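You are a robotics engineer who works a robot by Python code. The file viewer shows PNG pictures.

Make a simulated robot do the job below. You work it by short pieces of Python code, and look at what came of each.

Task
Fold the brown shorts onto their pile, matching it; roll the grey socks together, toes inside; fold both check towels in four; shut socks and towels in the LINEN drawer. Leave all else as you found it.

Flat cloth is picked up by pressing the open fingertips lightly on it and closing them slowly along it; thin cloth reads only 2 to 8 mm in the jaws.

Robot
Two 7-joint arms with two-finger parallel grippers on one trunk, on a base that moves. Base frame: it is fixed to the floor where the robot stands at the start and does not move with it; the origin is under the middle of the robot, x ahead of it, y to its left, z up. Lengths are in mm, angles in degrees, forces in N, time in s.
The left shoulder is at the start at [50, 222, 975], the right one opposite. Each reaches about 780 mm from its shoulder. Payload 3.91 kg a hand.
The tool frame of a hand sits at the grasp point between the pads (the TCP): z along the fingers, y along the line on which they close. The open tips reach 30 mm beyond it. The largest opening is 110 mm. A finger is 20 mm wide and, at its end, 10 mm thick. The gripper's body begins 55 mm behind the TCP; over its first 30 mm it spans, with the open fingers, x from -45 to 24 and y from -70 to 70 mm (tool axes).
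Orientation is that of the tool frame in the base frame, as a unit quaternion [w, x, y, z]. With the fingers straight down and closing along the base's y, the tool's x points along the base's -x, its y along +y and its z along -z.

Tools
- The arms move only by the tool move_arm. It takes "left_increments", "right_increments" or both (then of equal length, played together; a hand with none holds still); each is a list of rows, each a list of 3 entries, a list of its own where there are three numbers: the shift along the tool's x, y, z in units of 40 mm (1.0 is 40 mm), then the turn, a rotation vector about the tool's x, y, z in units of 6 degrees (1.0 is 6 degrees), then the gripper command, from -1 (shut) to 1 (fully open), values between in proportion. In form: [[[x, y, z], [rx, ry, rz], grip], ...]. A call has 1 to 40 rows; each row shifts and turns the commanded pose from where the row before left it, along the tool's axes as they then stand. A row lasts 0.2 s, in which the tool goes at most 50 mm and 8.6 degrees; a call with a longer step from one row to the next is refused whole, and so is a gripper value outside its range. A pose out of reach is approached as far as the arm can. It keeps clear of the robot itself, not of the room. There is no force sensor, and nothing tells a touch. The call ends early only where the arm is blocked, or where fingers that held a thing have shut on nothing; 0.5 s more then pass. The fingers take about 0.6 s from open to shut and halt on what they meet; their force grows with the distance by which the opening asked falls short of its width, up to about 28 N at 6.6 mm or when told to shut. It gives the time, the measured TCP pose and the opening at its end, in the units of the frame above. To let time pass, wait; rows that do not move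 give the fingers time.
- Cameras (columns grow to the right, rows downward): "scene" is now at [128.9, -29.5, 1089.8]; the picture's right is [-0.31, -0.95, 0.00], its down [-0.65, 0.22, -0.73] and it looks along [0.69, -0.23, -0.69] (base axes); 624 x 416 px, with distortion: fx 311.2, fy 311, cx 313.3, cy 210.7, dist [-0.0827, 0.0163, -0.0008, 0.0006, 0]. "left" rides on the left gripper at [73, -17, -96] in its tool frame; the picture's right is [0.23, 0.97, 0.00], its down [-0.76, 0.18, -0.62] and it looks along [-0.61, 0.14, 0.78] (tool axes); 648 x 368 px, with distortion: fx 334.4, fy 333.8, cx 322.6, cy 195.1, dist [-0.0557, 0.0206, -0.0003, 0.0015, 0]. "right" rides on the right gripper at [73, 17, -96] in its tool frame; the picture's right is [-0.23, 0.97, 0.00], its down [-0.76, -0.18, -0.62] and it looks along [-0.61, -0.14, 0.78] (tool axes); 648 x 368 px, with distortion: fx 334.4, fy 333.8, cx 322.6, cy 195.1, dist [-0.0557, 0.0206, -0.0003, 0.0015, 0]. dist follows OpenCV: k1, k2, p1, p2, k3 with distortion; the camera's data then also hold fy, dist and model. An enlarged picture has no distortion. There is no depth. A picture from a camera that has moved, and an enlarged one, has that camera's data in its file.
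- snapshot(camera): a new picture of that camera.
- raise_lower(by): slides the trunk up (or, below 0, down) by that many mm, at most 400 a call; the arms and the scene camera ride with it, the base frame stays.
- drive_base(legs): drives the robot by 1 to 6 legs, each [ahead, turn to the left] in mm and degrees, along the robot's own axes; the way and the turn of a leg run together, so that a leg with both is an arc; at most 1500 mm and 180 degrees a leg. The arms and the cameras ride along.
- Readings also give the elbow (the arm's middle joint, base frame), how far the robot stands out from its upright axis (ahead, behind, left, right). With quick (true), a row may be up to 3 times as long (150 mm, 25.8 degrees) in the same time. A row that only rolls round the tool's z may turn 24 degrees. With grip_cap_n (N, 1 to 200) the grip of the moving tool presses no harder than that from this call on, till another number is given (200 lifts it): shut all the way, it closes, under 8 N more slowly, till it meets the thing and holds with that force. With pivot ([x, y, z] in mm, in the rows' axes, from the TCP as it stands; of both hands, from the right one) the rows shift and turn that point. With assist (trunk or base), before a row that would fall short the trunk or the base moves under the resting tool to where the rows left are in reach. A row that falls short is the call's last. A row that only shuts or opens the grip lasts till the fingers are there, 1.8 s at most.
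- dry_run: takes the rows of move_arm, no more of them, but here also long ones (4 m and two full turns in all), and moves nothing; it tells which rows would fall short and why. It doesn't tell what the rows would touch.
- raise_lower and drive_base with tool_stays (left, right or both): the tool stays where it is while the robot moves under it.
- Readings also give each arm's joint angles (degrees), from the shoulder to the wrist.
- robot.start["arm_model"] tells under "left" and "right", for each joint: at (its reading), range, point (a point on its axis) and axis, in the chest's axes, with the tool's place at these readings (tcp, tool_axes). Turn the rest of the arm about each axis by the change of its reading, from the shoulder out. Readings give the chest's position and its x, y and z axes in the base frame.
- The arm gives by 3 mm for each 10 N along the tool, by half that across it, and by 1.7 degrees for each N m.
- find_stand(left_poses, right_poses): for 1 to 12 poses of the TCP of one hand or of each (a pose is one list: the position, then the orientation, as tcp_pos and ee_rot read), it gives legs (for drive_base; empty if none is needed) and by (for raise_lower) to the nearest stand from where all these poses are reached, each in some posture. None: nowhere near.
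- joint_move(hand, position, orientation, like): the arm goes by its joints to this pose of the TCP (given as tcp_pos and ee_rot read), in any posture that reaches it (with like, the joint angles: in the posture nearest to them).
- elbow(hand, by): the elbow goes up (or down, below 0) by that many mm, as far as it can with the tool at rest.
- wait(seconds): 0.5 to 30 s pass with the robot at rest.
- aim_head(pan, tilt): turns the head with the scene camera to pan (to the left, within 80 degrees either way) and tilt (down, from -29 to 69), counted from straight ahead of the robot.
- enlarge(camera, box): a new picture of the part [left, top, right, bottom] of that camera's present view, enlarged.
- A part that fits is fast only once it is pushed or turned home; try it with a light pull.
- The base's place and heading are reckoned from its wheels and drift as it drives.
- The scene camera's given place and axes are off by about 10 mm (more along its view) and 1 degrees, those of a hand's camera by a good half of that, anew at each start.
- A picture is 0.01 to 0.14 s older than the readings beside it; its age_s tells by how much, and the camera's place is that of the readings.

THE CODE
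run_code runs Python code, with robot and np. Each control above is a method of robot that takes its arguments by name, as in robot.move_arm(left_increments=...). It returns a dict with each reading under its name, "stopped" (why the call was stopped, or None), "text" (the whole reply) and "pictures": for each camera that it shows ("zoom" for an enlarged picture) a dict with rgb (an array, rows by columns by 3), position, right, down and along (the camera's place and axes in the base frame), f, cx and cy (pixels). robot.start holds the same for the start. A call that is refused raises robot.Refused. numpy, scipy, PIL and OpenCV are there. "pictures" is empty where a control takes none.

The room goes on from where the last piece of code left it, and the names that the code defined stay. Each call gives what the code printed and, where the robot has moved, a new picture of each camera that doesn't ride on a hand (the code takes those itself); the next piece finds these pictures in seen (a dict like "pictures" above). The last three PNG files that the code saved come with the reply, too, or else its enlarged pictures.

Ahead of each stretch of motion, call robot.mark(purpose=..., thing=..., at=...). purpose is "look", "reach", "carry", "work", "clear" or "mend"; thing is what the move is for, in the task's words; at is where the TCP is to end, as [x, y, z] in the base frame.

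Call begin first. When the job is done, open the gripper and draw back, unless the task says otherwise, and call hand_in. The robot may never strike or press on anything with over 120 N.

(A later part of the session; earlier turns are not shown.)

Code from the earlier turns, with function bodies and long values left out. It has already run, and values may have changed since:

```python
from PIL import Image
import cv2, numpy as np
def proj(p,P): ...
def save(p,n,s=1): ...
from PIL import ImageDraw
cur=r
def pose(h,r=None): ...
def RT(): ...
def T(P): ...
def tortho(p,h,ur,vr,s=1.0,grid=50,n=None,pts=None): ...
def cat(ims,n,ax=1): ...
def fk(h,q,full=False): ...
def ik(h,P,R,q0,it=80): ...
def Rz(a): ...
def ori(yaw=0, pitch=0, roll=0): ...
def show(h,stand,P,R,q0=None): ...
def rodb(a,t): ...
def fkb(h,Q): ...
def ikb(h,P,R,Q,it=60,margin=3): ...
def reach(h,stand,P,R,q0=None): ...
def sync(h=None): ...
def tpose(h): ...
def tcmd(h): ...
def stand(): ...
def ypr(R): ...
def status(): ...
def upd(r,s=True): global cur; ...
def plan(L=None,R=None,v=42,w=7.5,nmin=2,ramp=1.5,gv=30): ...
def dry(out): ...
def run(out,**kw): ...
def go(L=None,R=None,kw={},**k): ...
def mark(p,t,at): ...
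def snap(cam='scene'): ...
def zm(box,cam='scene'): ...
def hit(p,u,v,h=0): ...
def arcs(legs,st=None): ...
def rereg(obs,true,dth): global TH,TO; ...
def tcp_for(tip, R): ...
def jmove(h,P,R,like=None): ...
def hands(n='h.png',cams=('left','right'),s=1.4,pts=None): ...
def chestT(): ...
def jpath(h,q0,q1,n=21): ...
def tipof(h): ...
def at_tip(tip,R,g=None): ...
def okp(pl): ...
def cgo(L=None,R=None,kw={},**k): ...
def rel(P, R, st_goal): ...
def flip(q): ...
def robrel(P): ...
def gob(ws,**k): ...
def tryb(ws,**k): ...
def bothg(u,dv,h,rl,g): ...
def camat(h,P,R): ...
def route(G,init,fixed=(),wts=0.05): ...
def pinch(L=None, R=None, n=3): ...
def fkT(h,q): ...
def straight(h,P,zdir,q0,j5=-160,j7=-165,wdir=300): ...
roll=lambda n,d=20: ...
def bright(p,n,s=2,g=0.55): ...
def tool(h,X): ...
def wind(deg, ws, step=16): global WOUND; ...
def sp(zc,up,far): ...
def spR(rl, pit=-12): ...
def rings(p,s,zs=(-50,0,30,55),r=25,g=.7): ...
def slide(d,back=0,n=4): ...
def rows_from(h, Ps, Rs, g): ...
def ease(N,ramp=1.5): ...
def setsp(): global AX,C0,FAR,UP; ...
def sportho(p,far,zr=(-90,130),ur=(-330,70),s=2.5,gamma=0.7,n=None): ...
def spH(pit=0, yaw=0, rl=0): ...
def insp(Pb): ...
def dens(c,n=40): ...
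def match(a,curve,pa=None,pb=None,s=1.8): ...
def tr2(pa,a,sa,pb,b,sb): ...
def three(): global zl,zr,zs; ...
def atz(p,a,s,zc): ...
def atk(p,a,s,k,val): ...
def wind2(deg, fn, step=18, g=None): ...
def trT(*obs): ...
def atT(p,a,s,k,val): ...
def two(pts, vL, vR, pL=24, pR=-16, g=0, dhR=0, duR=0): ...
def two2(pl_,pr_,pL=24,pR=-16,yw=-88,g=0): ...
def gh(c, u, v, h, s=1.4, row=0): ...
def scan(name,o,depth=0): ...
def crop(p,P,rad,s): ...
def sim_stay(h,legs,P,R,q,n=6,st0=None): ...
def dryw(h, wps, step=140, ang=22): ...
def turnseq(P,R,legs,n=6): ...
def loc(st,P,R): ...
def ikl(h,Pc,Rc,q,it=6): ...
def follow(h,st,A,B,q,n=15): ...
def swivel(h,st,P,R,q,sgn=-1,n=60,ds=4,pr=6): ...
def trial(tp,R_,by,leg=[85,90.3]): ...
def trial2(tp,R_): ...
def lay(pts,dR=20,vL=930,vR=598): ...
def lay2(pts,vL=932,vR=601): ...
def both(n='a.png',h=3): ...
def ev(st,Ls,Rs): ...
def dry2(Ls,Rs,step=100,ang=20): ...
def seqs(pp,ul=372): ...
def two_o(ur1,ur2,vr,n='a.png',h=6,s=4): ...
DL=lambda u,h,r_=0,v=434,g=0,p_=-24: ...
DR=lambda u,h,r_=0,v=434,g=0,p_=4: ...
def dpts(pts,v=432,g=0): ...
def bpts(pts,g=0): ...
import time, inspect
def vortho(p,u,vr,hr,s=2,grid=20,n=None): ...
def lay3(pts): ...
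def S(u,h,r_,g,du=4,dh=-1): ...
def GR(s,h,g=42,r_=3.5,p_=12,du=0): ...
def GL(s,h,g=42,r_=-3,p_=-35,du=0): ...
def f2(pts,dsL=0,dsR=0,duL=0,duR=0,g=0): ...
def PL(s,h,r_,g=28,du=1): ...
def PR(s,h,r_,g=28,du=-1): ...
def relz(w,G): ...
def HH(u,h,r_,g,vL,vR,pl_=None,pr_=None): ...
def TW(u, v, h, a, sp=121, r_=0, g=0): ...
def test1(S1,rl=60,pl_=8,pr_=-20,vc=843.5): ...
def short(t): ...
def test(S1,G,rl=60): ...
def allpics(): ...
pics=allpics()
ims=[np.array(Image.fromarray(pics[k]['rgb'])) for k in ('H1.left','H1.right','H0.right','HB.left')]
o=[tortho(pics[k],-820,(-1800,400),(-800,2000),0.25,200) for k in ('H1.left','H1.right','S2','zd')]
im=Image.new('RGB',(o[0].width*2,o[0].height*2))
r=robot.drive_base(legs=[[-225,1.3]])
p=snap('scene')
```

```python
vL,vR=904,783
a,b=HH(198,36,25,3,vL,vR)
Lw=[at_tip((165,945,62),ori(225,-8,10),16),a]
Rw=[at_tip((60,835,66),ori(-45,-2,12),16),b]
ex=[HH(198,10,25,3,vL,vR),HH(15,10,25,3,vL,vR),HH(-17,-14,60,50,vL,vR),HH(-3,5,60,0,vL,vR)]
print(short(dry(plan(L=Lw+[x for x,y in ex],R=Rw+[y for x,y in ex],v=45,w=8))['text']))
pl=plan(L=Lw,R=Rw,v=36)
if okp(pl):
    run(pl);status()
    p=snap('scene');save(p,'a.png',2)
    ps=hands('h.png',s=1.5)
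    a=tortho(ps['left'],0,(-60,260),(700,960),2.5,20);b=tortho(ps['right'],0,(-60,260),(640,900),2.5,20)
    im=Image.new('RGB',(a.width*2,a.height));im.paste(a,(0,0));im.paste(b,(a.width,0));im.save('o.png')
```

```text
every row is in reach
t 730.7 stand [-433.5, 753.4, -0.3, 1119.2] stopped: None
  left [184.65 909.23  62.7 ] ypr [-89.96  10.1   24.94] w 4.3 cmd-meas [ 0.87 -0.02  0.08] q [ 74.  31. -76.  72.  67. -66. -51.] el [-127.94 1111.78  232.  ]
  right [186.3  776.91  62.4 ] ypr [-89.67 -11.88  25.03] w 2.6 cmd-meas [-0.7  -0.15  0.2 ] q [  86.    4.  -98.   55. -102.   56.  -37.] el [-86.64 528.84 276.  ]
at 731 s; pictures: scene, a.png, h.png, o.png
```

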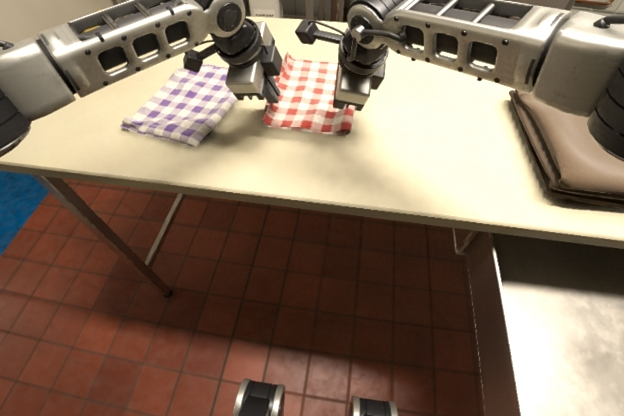

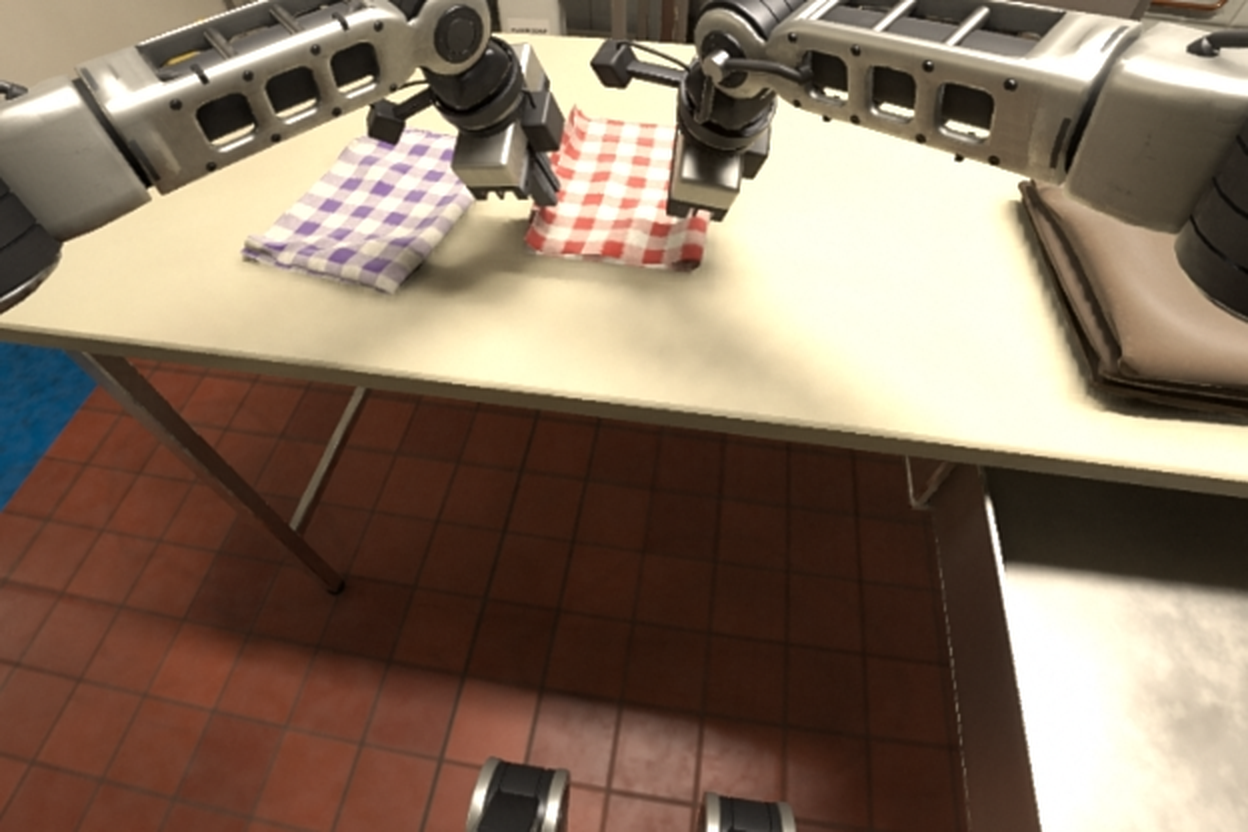

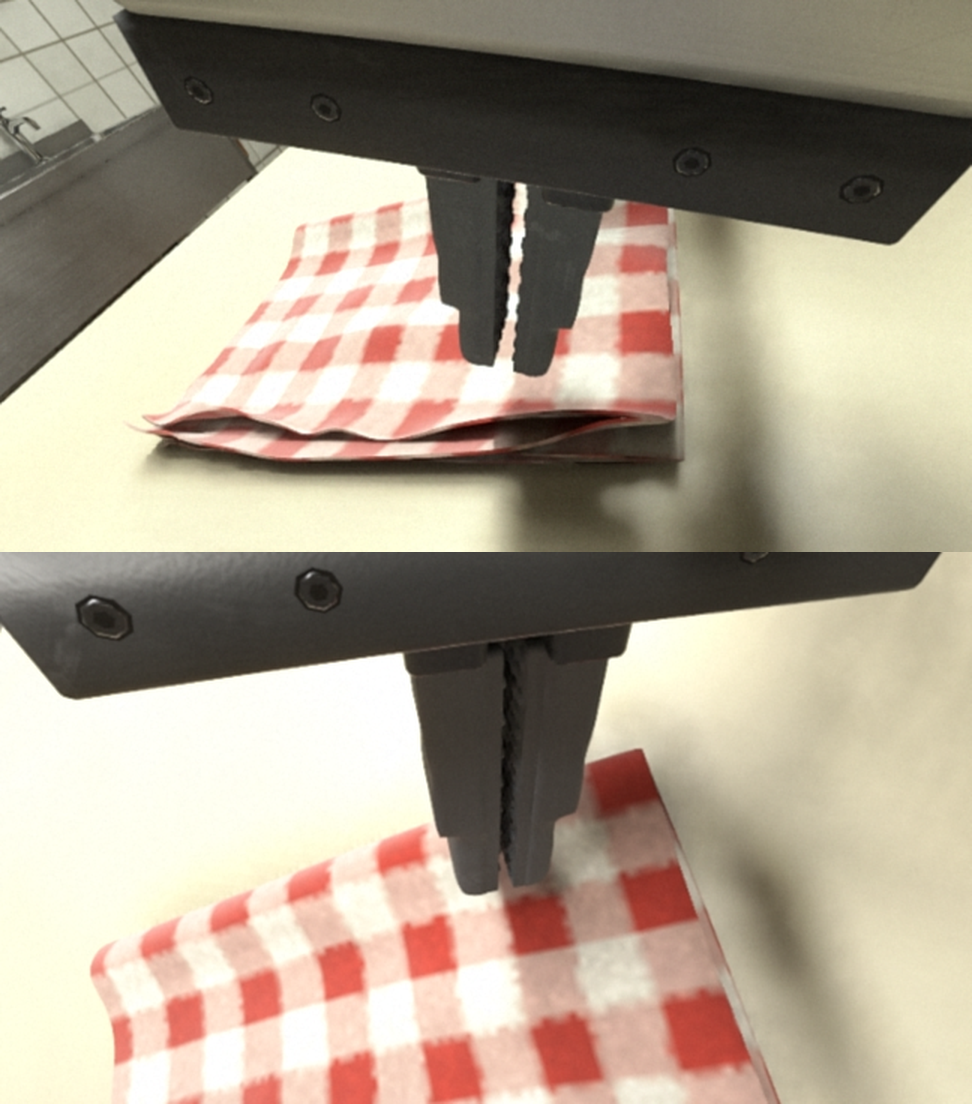

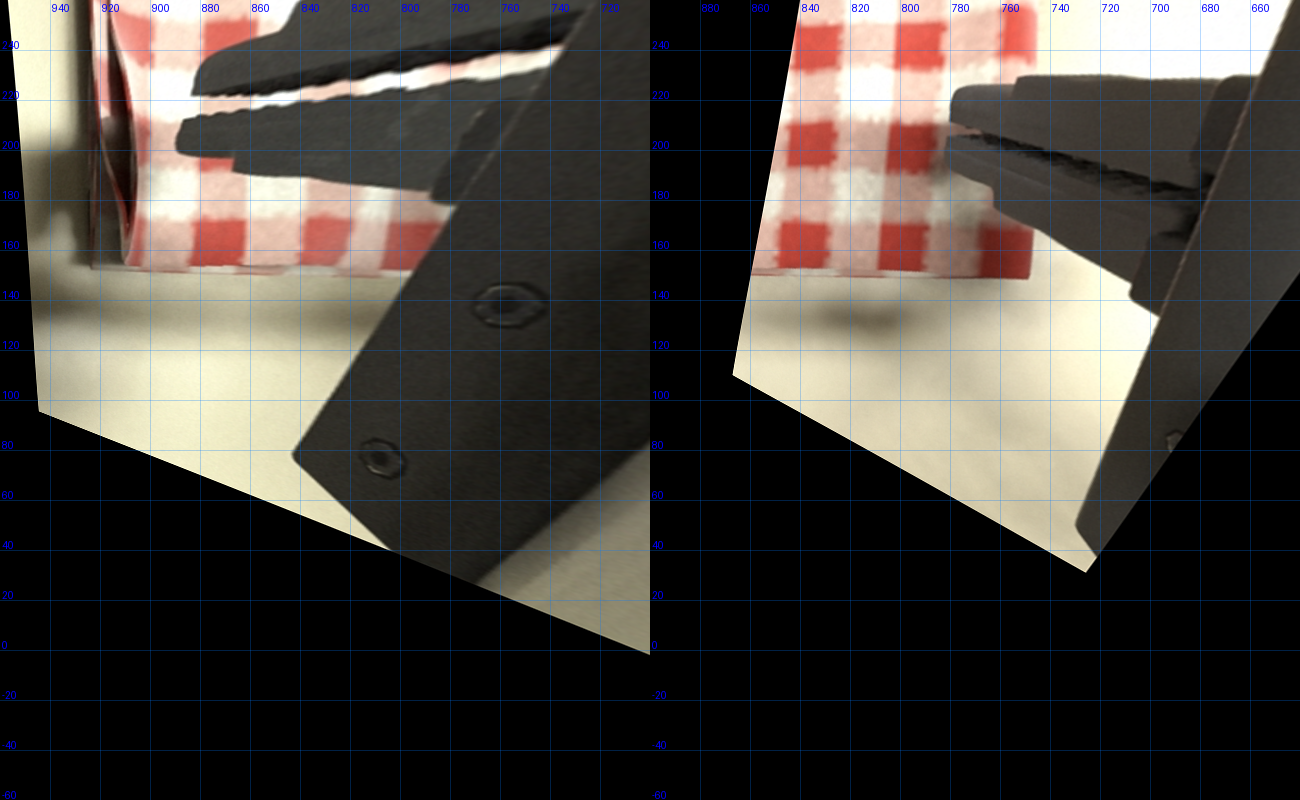

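```python
vL,vR=901,782
a,b=HH(198,11,25,3,vL,vR)
pl=plan(L=[a],R=[b],v=12)
if okp(pl):
    mark('carry','red check towel',(15,842,38))
    run(pl);print(tipof('left'),tipof('right'))
    a,b=HH(120,11,25,3,vL,vR)
    pl=plan(L=[a],R=[b],v=18)
    if okp(pl): run(pl)
    status();print(tipof('left'),tipof('right'))
    ps=hands('h.png',s=1.5)
    a=tortho(ps['left'],0,(-60,260),(700,960),2.5,20);b=tortho(ps['right'],0,(-60,260),(640,900),2.5,20)
    im=Image.new('RGB',(a.width*2,a.height));im.paste(a,(0,0));im.paste(b,(a.width,0));im.save('o.png')
```

```text
[197.21 901.05  11.41] [198.44 781.69  11.6 ]
t 734.1 stand [-433.5, 753.4, -0.3, 1119.1] stopped: None
  left [107.52 905.86  38.1 ] ypr [-90.04  10.07  24.92] w 4.3 cmd-meas [-0.    0.35 -0.32] q [ 70.  41. -79.  95.  60. -66. -36.] el [-161.44 1156.54  220.  ]
  right [108.17 775.7   38.1 ] ypr [-89.67 -11.88  25.03] w 2.3 cmd-meas [-0.57  0.06 -0.5 ] q [  86.   13. -103.   81. -113.   57.  -15.] el [-90.63 483.4  277.  ]
[119.96 900.61  11.31] [120.55 781.95  11.5 ]
at 734 s; pictures: scene, h.png, o.png
```

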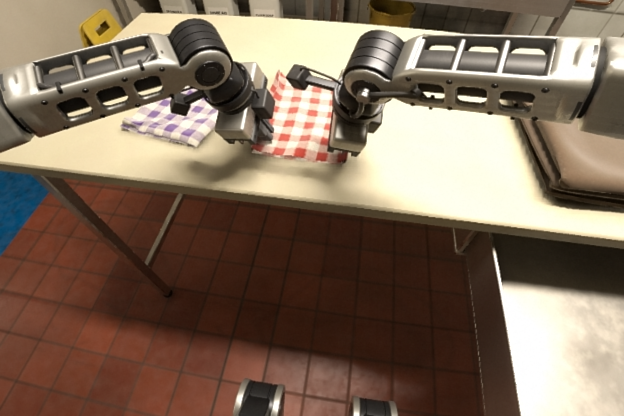

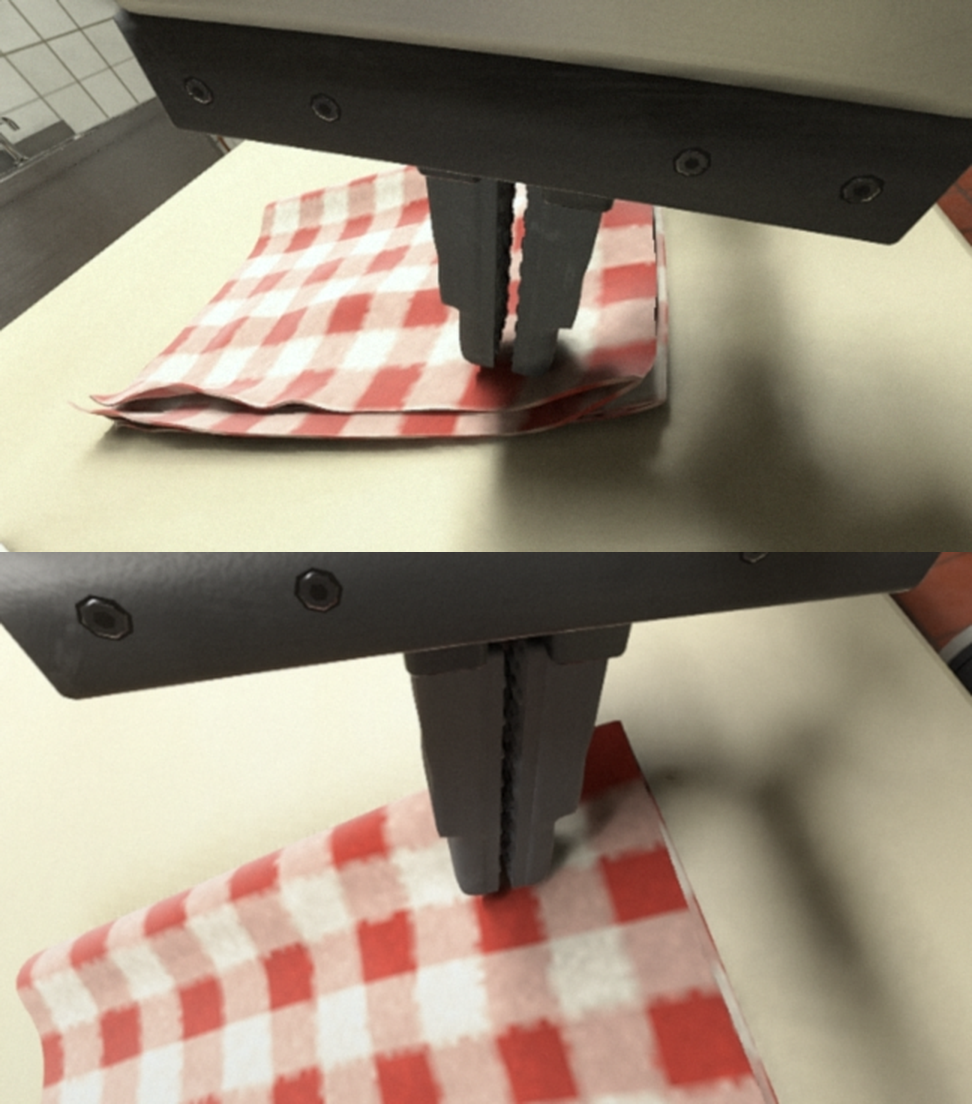

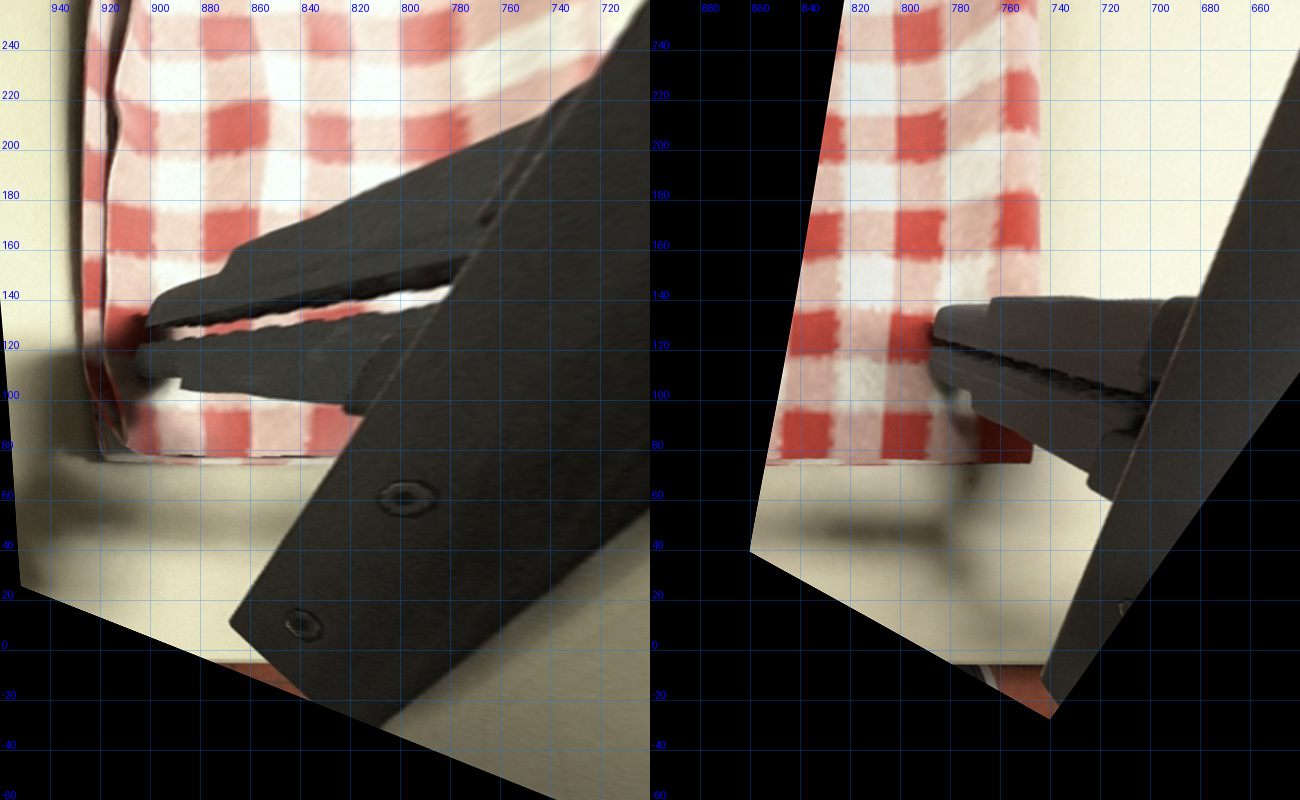

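```python
a,b=HH(9,11,25,3,vL,vR)
pl=plan(L=[a],R=[b],v=20)
if okp(pl): run(pl)
status();print(tipof('left'),tipof('right'))
ps=hands('h.png',s=1.5)
a=tortho(ps['left'],0,(-100,100),(760,960),3,20);b=tortho(ps['right'],0,(-100,100),(680,880),3,20)
im=Image.new('RGB',(a.width*2,a.height));im.paste(a,(0,0));im.paste(b,(a.width,0));im.save('o.png')
```

```text
t 736.2 stand [-433.4, 753.5, -0.3, 1118.5] stopped: None
  left [ -3.01 906.22  37.9 ] ypr [-90.03  10.06  25.08] w 4.0 cmd-meas [-0.48 -0.01 -0.12] q [ 65.  52. -80. 122.  52. -71. -20.] el [-205.93 1200.33  217.  ]
  right [ -2.96 776.05  37.8 ] ypr [-89.83 -11.84  25.09] w 2.3 cmd-meas [-0.44 -0.29 -0.2 ] q [  88.   18. -106.  108. -124.   65.    8.] el [-94.41 459.35 283.  ]
[  9.51 900.97  11.15] [  9.47 782.24  11.21]
at 736 s; pictures: scene, h.png, o.png
```

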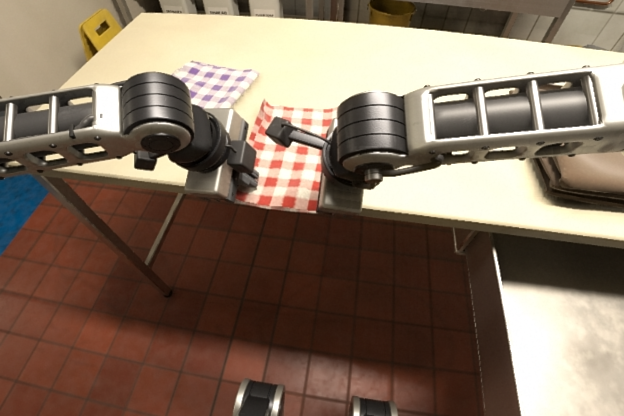

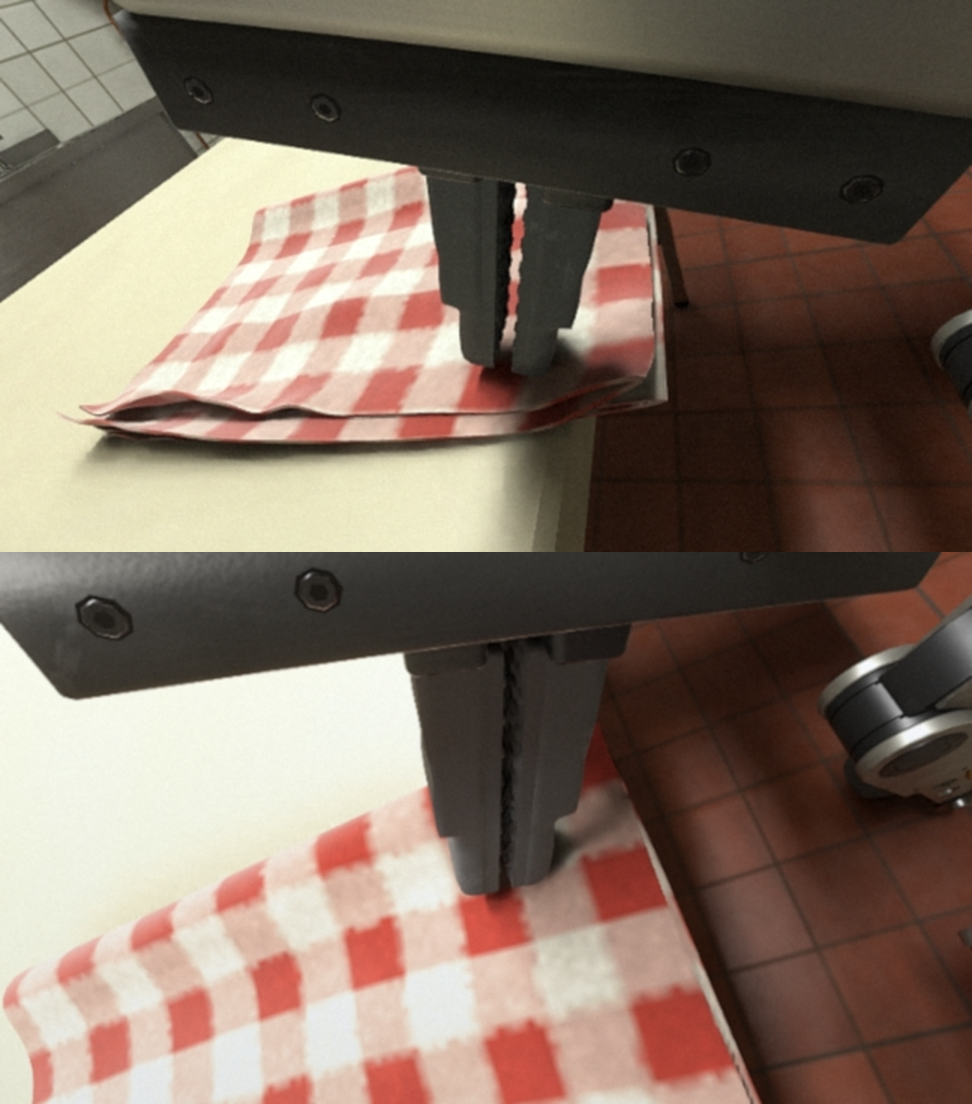

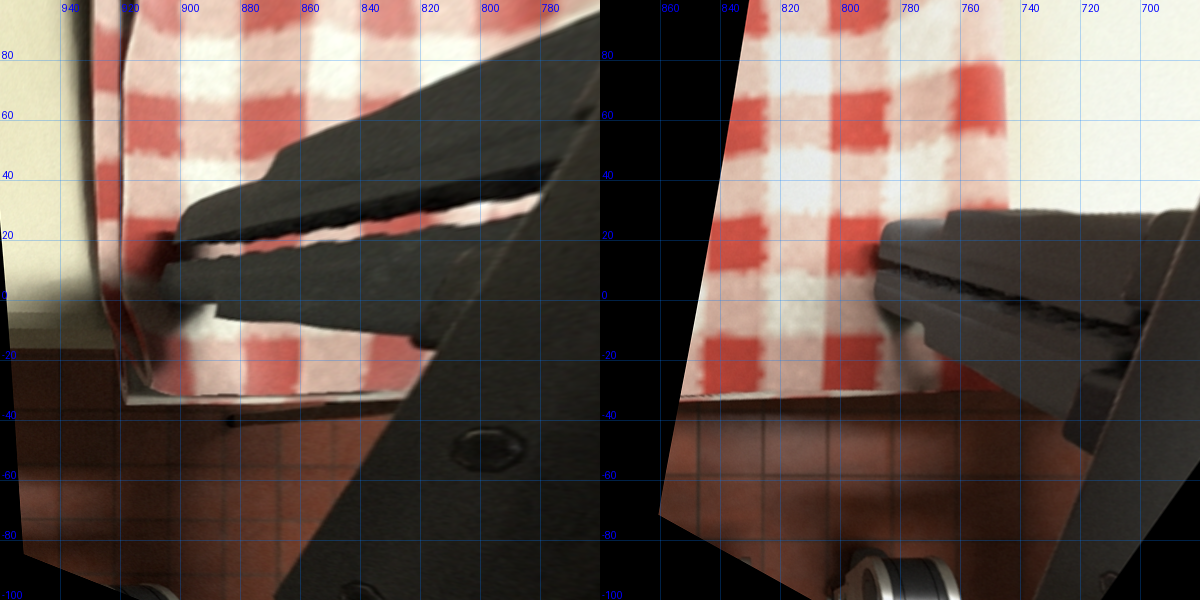

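```python
def EG(u,h,r_,g,fin,vL,vR,du=(0,0)):
    # pose from one pad's tip: fin=+1 upper pad, -1 lower pad
    e=np.array([np.cos(np.radians(r_)),np.sin(np.radians(r_))]);c=np.array([u,h])-fin*g/2*e
    return HH(c[0]+du[0],c[1],r_,g,vL,vR)[0],HH(c[0]+du[1],c[1],r_,g,vL,vR)[1]
vL,vR=902,782
ws=[EG(3,26,25,8,-1,vL,vR),EG(-28,29,30,28,-1,vL,vR),EG(-50,13,38,46,-1,vL,vR),EG(-52,-10,45,52,-1,vL,vR),EG(-7,15,50,52,1,vL,vR)]
ex=[EG(-6,9,50,8,1,vL,vR)]
print(short(dry(plan(L=[a for a,b in ws+ex],R=[b for a,b in ws+ex],v=18,gv=14))['text']))
pl=plan(L=[a for a,b in ws],R=[b for a,b in ws],v=18,gv=14)
if okp(pl):
    mark('reach','red check towel',(-47,842,14))
    run(pl);status()
    ps=hands('h.png',s=1.5)
```

```text
every row is in reach
t 738.3 stand [-433.5, 753.4, -0.3, 1117.9] stopped: None
  left [-46.21 906.85  13.9 ] ypr [-90.04   9.95  49.89] w 51.2 cmd-meas [-0.14  0.36  0.17] q [ 49.  58. -89. 136.   0. -68.  -1.] el [-252.69 1217.28  183.  ]
  right [-45.72 776.46  14.3 ] ypr [-89.92 -11.93  50.02] w 50.8 cmd-meas [-0.47 -0.69 -0.35] q [  83.   11. -120.  120. -163.   83.   34.] el [-92.05 491.28 252.  ]
at 738 s; pictures: scene, h.png
```

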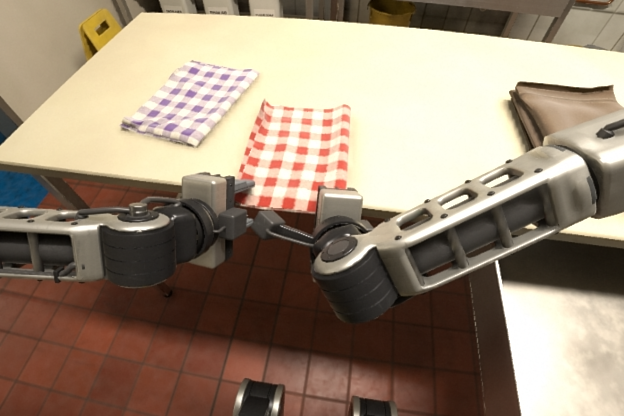

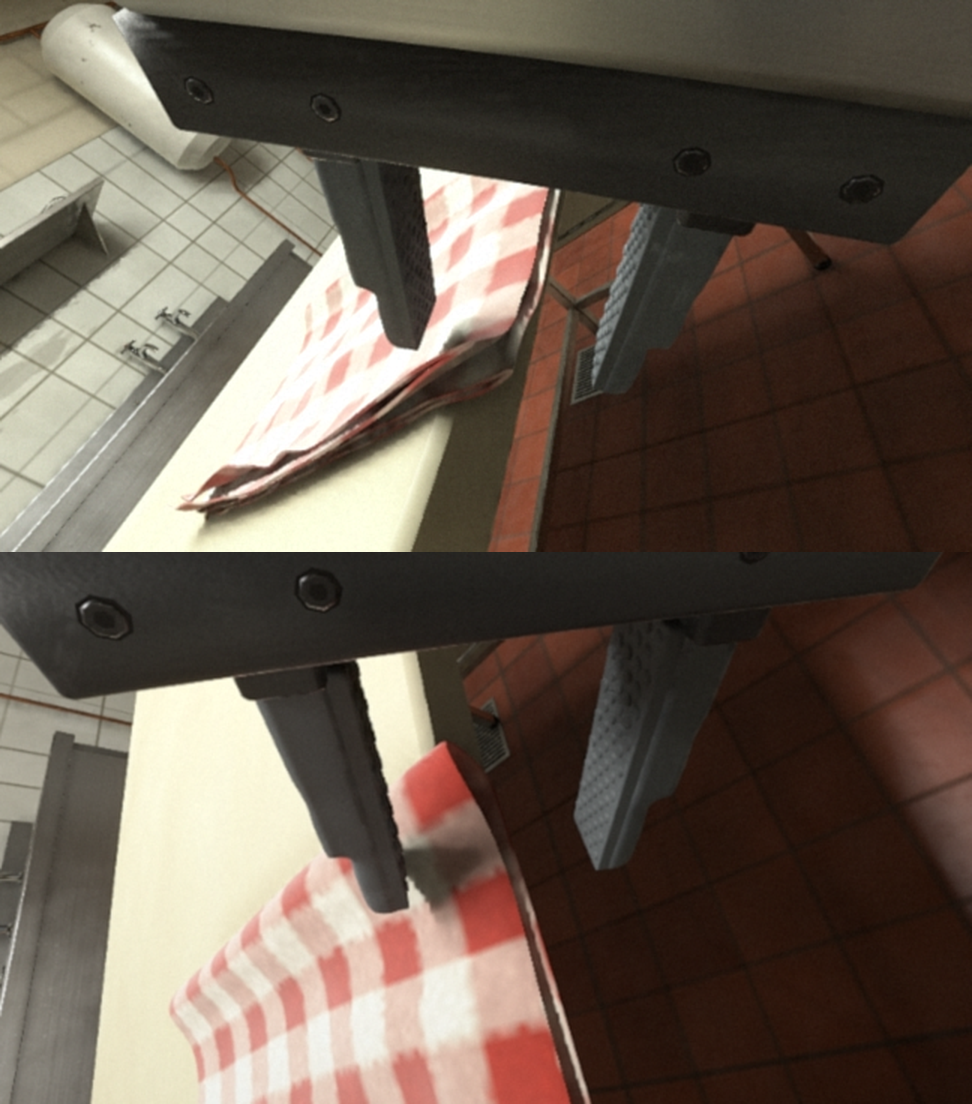

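```python
ws=[EG(-15,-22,50,52,-1,vL,vR)]
pl=plan(L=[a for a,b in ws],R=[b for a,b in ws],v=12)
if okp(pl):
    run(pl)
    ps=hands('h0.png',s=1.5)
    ws=[EG(-13,-4,50,32,-1,vL,vR),EG(-12,10,50,10,-1,vL,vR),EG(-10,15,50,0,-1,vL,vR)]
    pl=plan(L=[a for a,b in ws],R=[b for a,b in ws],v=10,gv=8,ramp=0.5)
    if okp(pl):
        run(pl,grip_cap_n=10);status()
        ps=hands('h.png',s=1.5)
```

```text
t 741.4 stand [-433.5, 753.4, -0.3, 1117.9] stopped: None
  left [-31.96 907.29  34.3 ] ypr [-90.04   9.95  49.89] w 24.8 cmd-meas [-0.67 -0.08 -0.31] q [ 52.  58. -86. 136.   6. -68.  -3.] el [-245.62 1217.54  192.  ]
  right [-31.76 776.24  34.3 ] ypr [-90.09 -12.16  49.81] w 23.8 cmd-meas [-0.72 -0.47 -0.44] q [  86.   13. -117.  120. -160.   81.   31.] el [-90.63 483.4  266.  ]
at 741 s; pictures: scene, h0.png, h.png
```

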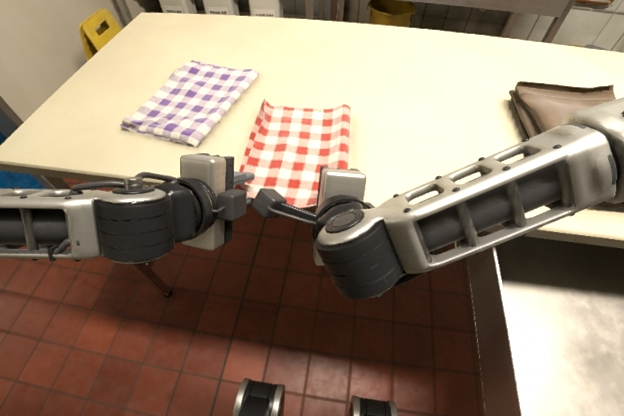

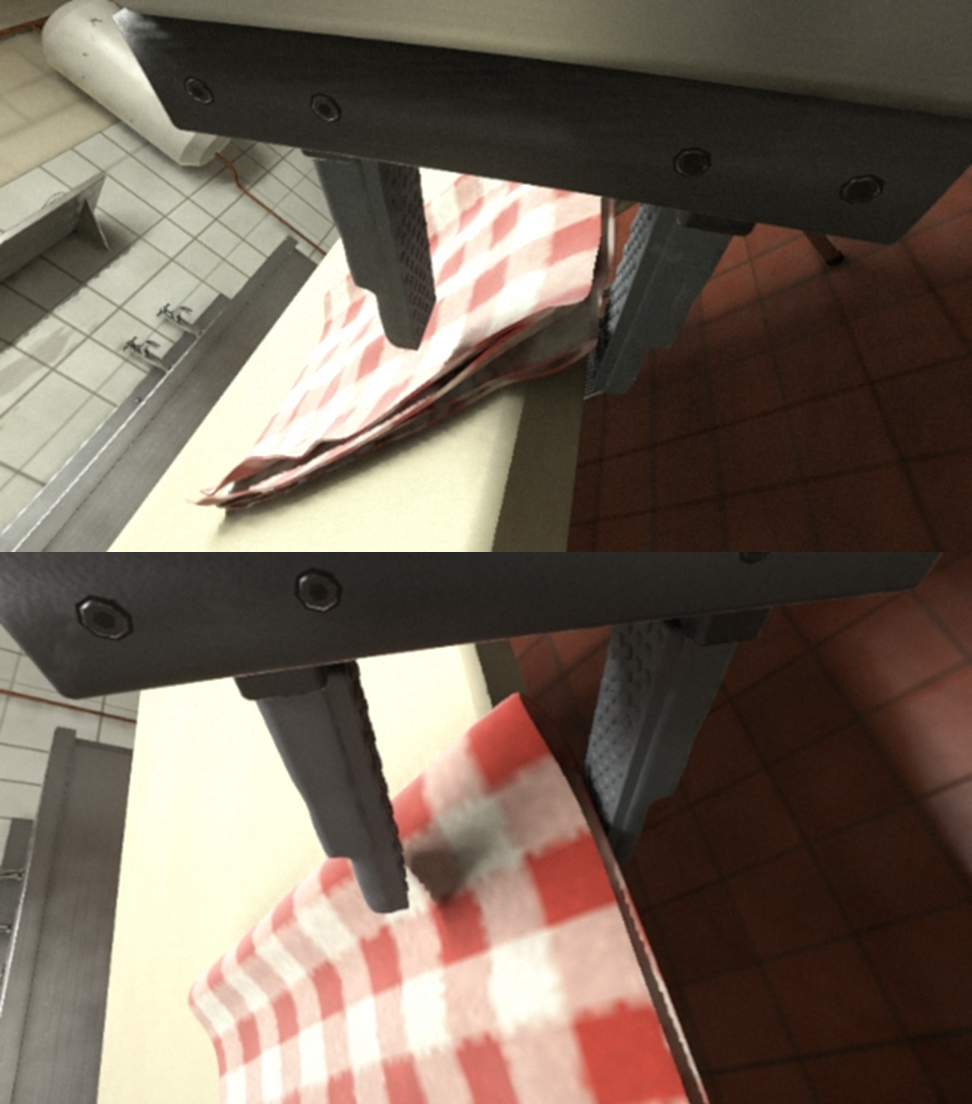

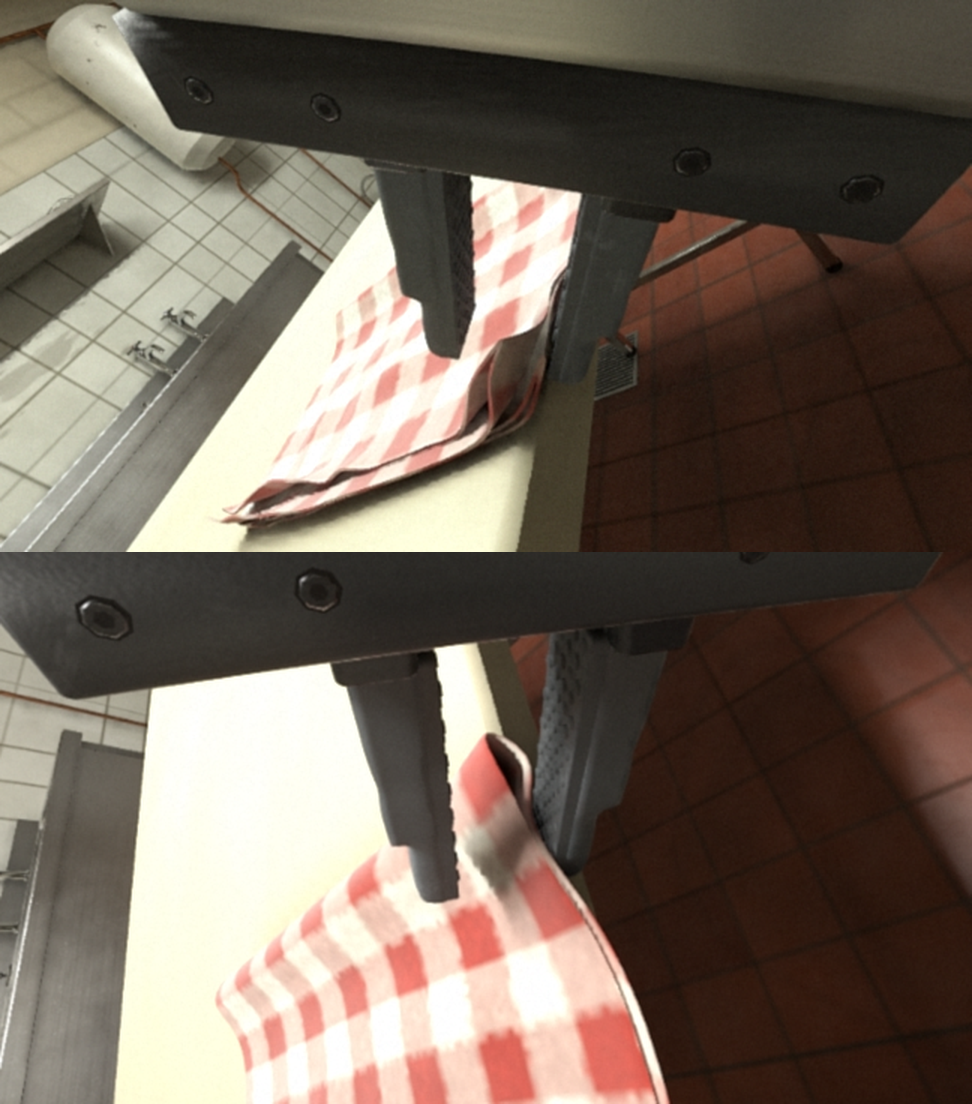

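```python
print(cur['text'])
time.sleep(1)
z=zm((240,80,400,190),'left');a=Image.fromarray(z['rgb'][::-1,::-1])
z2=zm((220,120,380,260),'right');b=Image.fromarray(z2['rgb'][::-1,::-1])
a.resize((int(a.width*1.7),int(a.height*1.7)),Image.LANCZOS).save('z.png');b.resize((int(b.width*1.7),int(b.height*1.7)),Image.LANCZOS).save('z2.png')
z3=zm((225,150,375,240));save(z3,'z3.png',1.6)
```

```text
time_s: 741.4
left_tcp_pos: [649.1, 465.7, 854.3]
left_ee_rot: [0.373, 0.717, 0.551, 0.209]
left_width: 24.8
left_joint angles: [52.4, 57.9, -86.4, 136.1, 6.3, -68.3, -3.2]
left_elbow: [494.0, 809.0, 1012.0]
right_tcp_pos: [626.0, 336.7, 854.3]
right_ee_rot: [0.26, 0.664, 0.612, 0.342]
right_width: 23.8
right_joint angles: [85.6, 12.7, -117.1, 120.1, -160.1, 81.4, 31.0]
right_elbow: [516.0, 59.0, 1086.0]
left joints allow a turn about the tool's z of: [210.0, -260.0]
right joints allow a turn about the tool's z of: [150.0, -250.0]
trunk travel left (down, up): [-361.0, 122.0]
robot x, y, heading: [226.6, 385.7, -10.5]
stands out: [440.0, 290.0, 520.0, 340.0]
chest position: [225.8, 385.7, 1117.9]
chest axes: [[0.9845, -0.1754, 0.0], [0.1754, 0.9845, 0.0], [0.0, 0.0, 1.0]]
head pan, tilt: [8.1, 55.0]
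at 743 s; pictures: z.png, z2.png, z3.png
```

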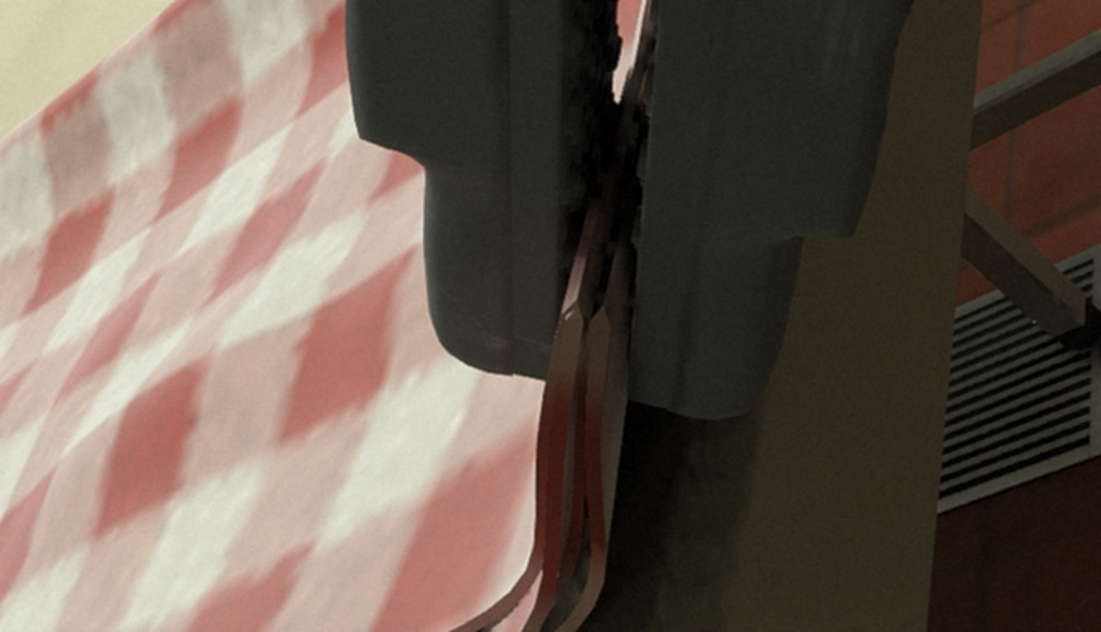

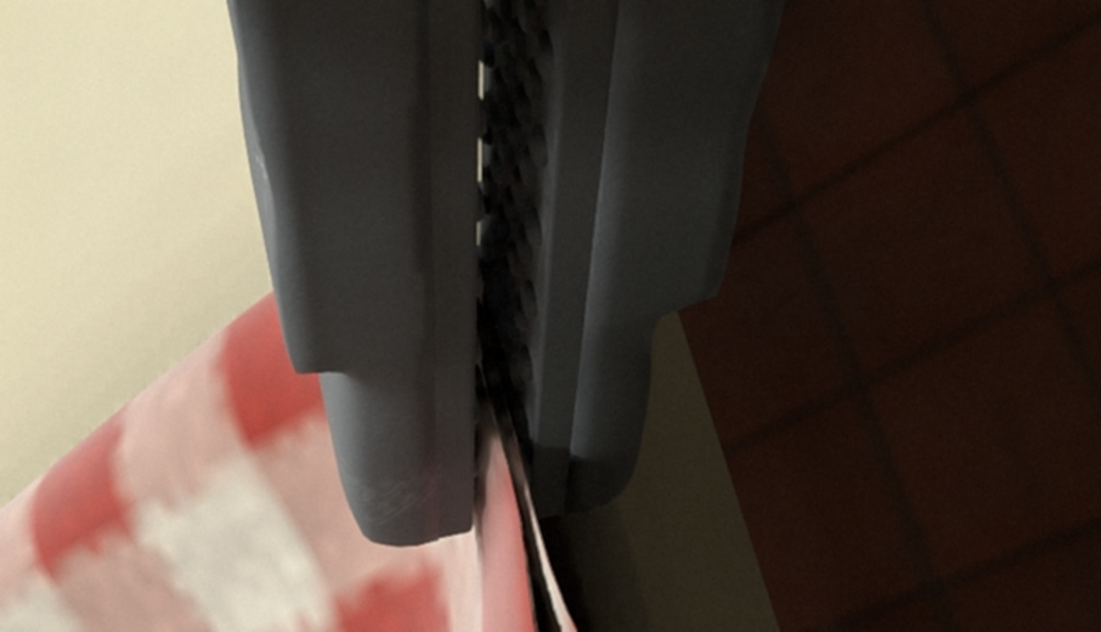

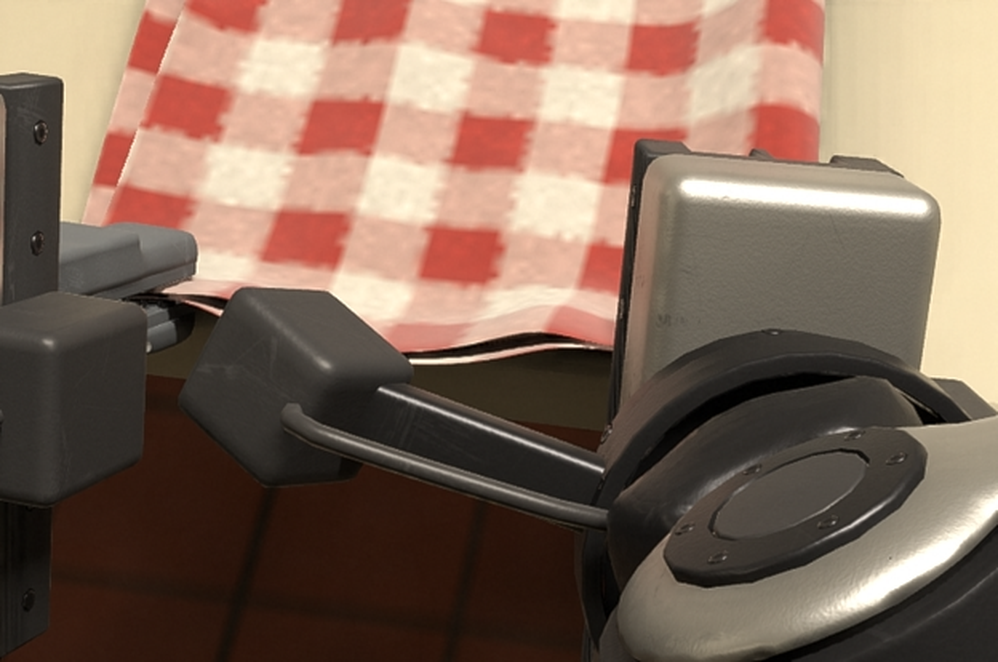

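```python
r=robot.wait(seconds=0.5);upd(r,False);status()
z3=zm((235,172,275,202));
def toolpts(h,P):
    p_,R_=pose(h);return np.array([p_+R_@np.array(q,float) for q in P])
im=Image.fromarray(z3['rgb']).resize((1248,int(z3['rgb'].shape[0]*1248/z3['rgb'].shape[1])),Image.LANCZOS);s=1248/z3['rgb'].shape[1];d=ImageDraw.Draw(im)
for zz in (30,20,10,0):
    q=proj(z3,toolpts('left',[[-10,0,zz]]))[0]*s;d.ellipse([q[0]-4,q[1]-4,q[0]+4,q[1]+4],outline='lime');d.text((q[0]+6,q[1]),str(30-zz),fill='lime')
im.save('z3.png')
for h,box,n in (('left',(280,100,360,170),'z.png'),('right',(270,120,350,200),'z2.png')):
    z=zm(box,h);s=2;im=Image.fromarray(z['rgb'][::-1,::-1]).resize((z['rgb'].shape[1]*s,z['rgb'].shape[0]*s),Image.LANCZOS);d=ImageDraw.Draw(im)
    for x,c in((10,'lime'),(-10,'cyan')):
        for zz in (30,20,10,0):
            q=proj(z,toolpts(h,[[x,0,zz]]))[0]*s;q=np.array(im.size)-q;d.ellipse([q[0]-4,q[1]-4,q[0]+4,q[1]+4],outline=c);d.text((q[0]+6,q[1]),str(30-zz),fill=c)
    im=Image.fromarray((255*(np.array(im)/255.)**0.55).astype(np.uint8));im.save(n)
```

```text
t 743.3 stand [-433.5, 753.4, -0.3, 1117.9] stopped: None
  left [-32.16 907.25  34.3 ] ypr [-89.81  10.05  49.88] w 4.6 cmd-meas [-0.48 -0.04 -0.31] q [ 52.  58. -86. 136.   6. -68.  -3.] el [-245.62 1217.54  192.  ]
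  right [-31.76 776.24  34.4 ] ypr [-90.09 -12.16  49.81] w 3.6 cmd-meas [-0.72 -0.47 -0.54] q [  86.   13. -117.  120. -160.   81.   31.] el [-90.63 483.4  266.  ]
at 743 s; pictures: scene, z3.png, z.png, z2.png
```

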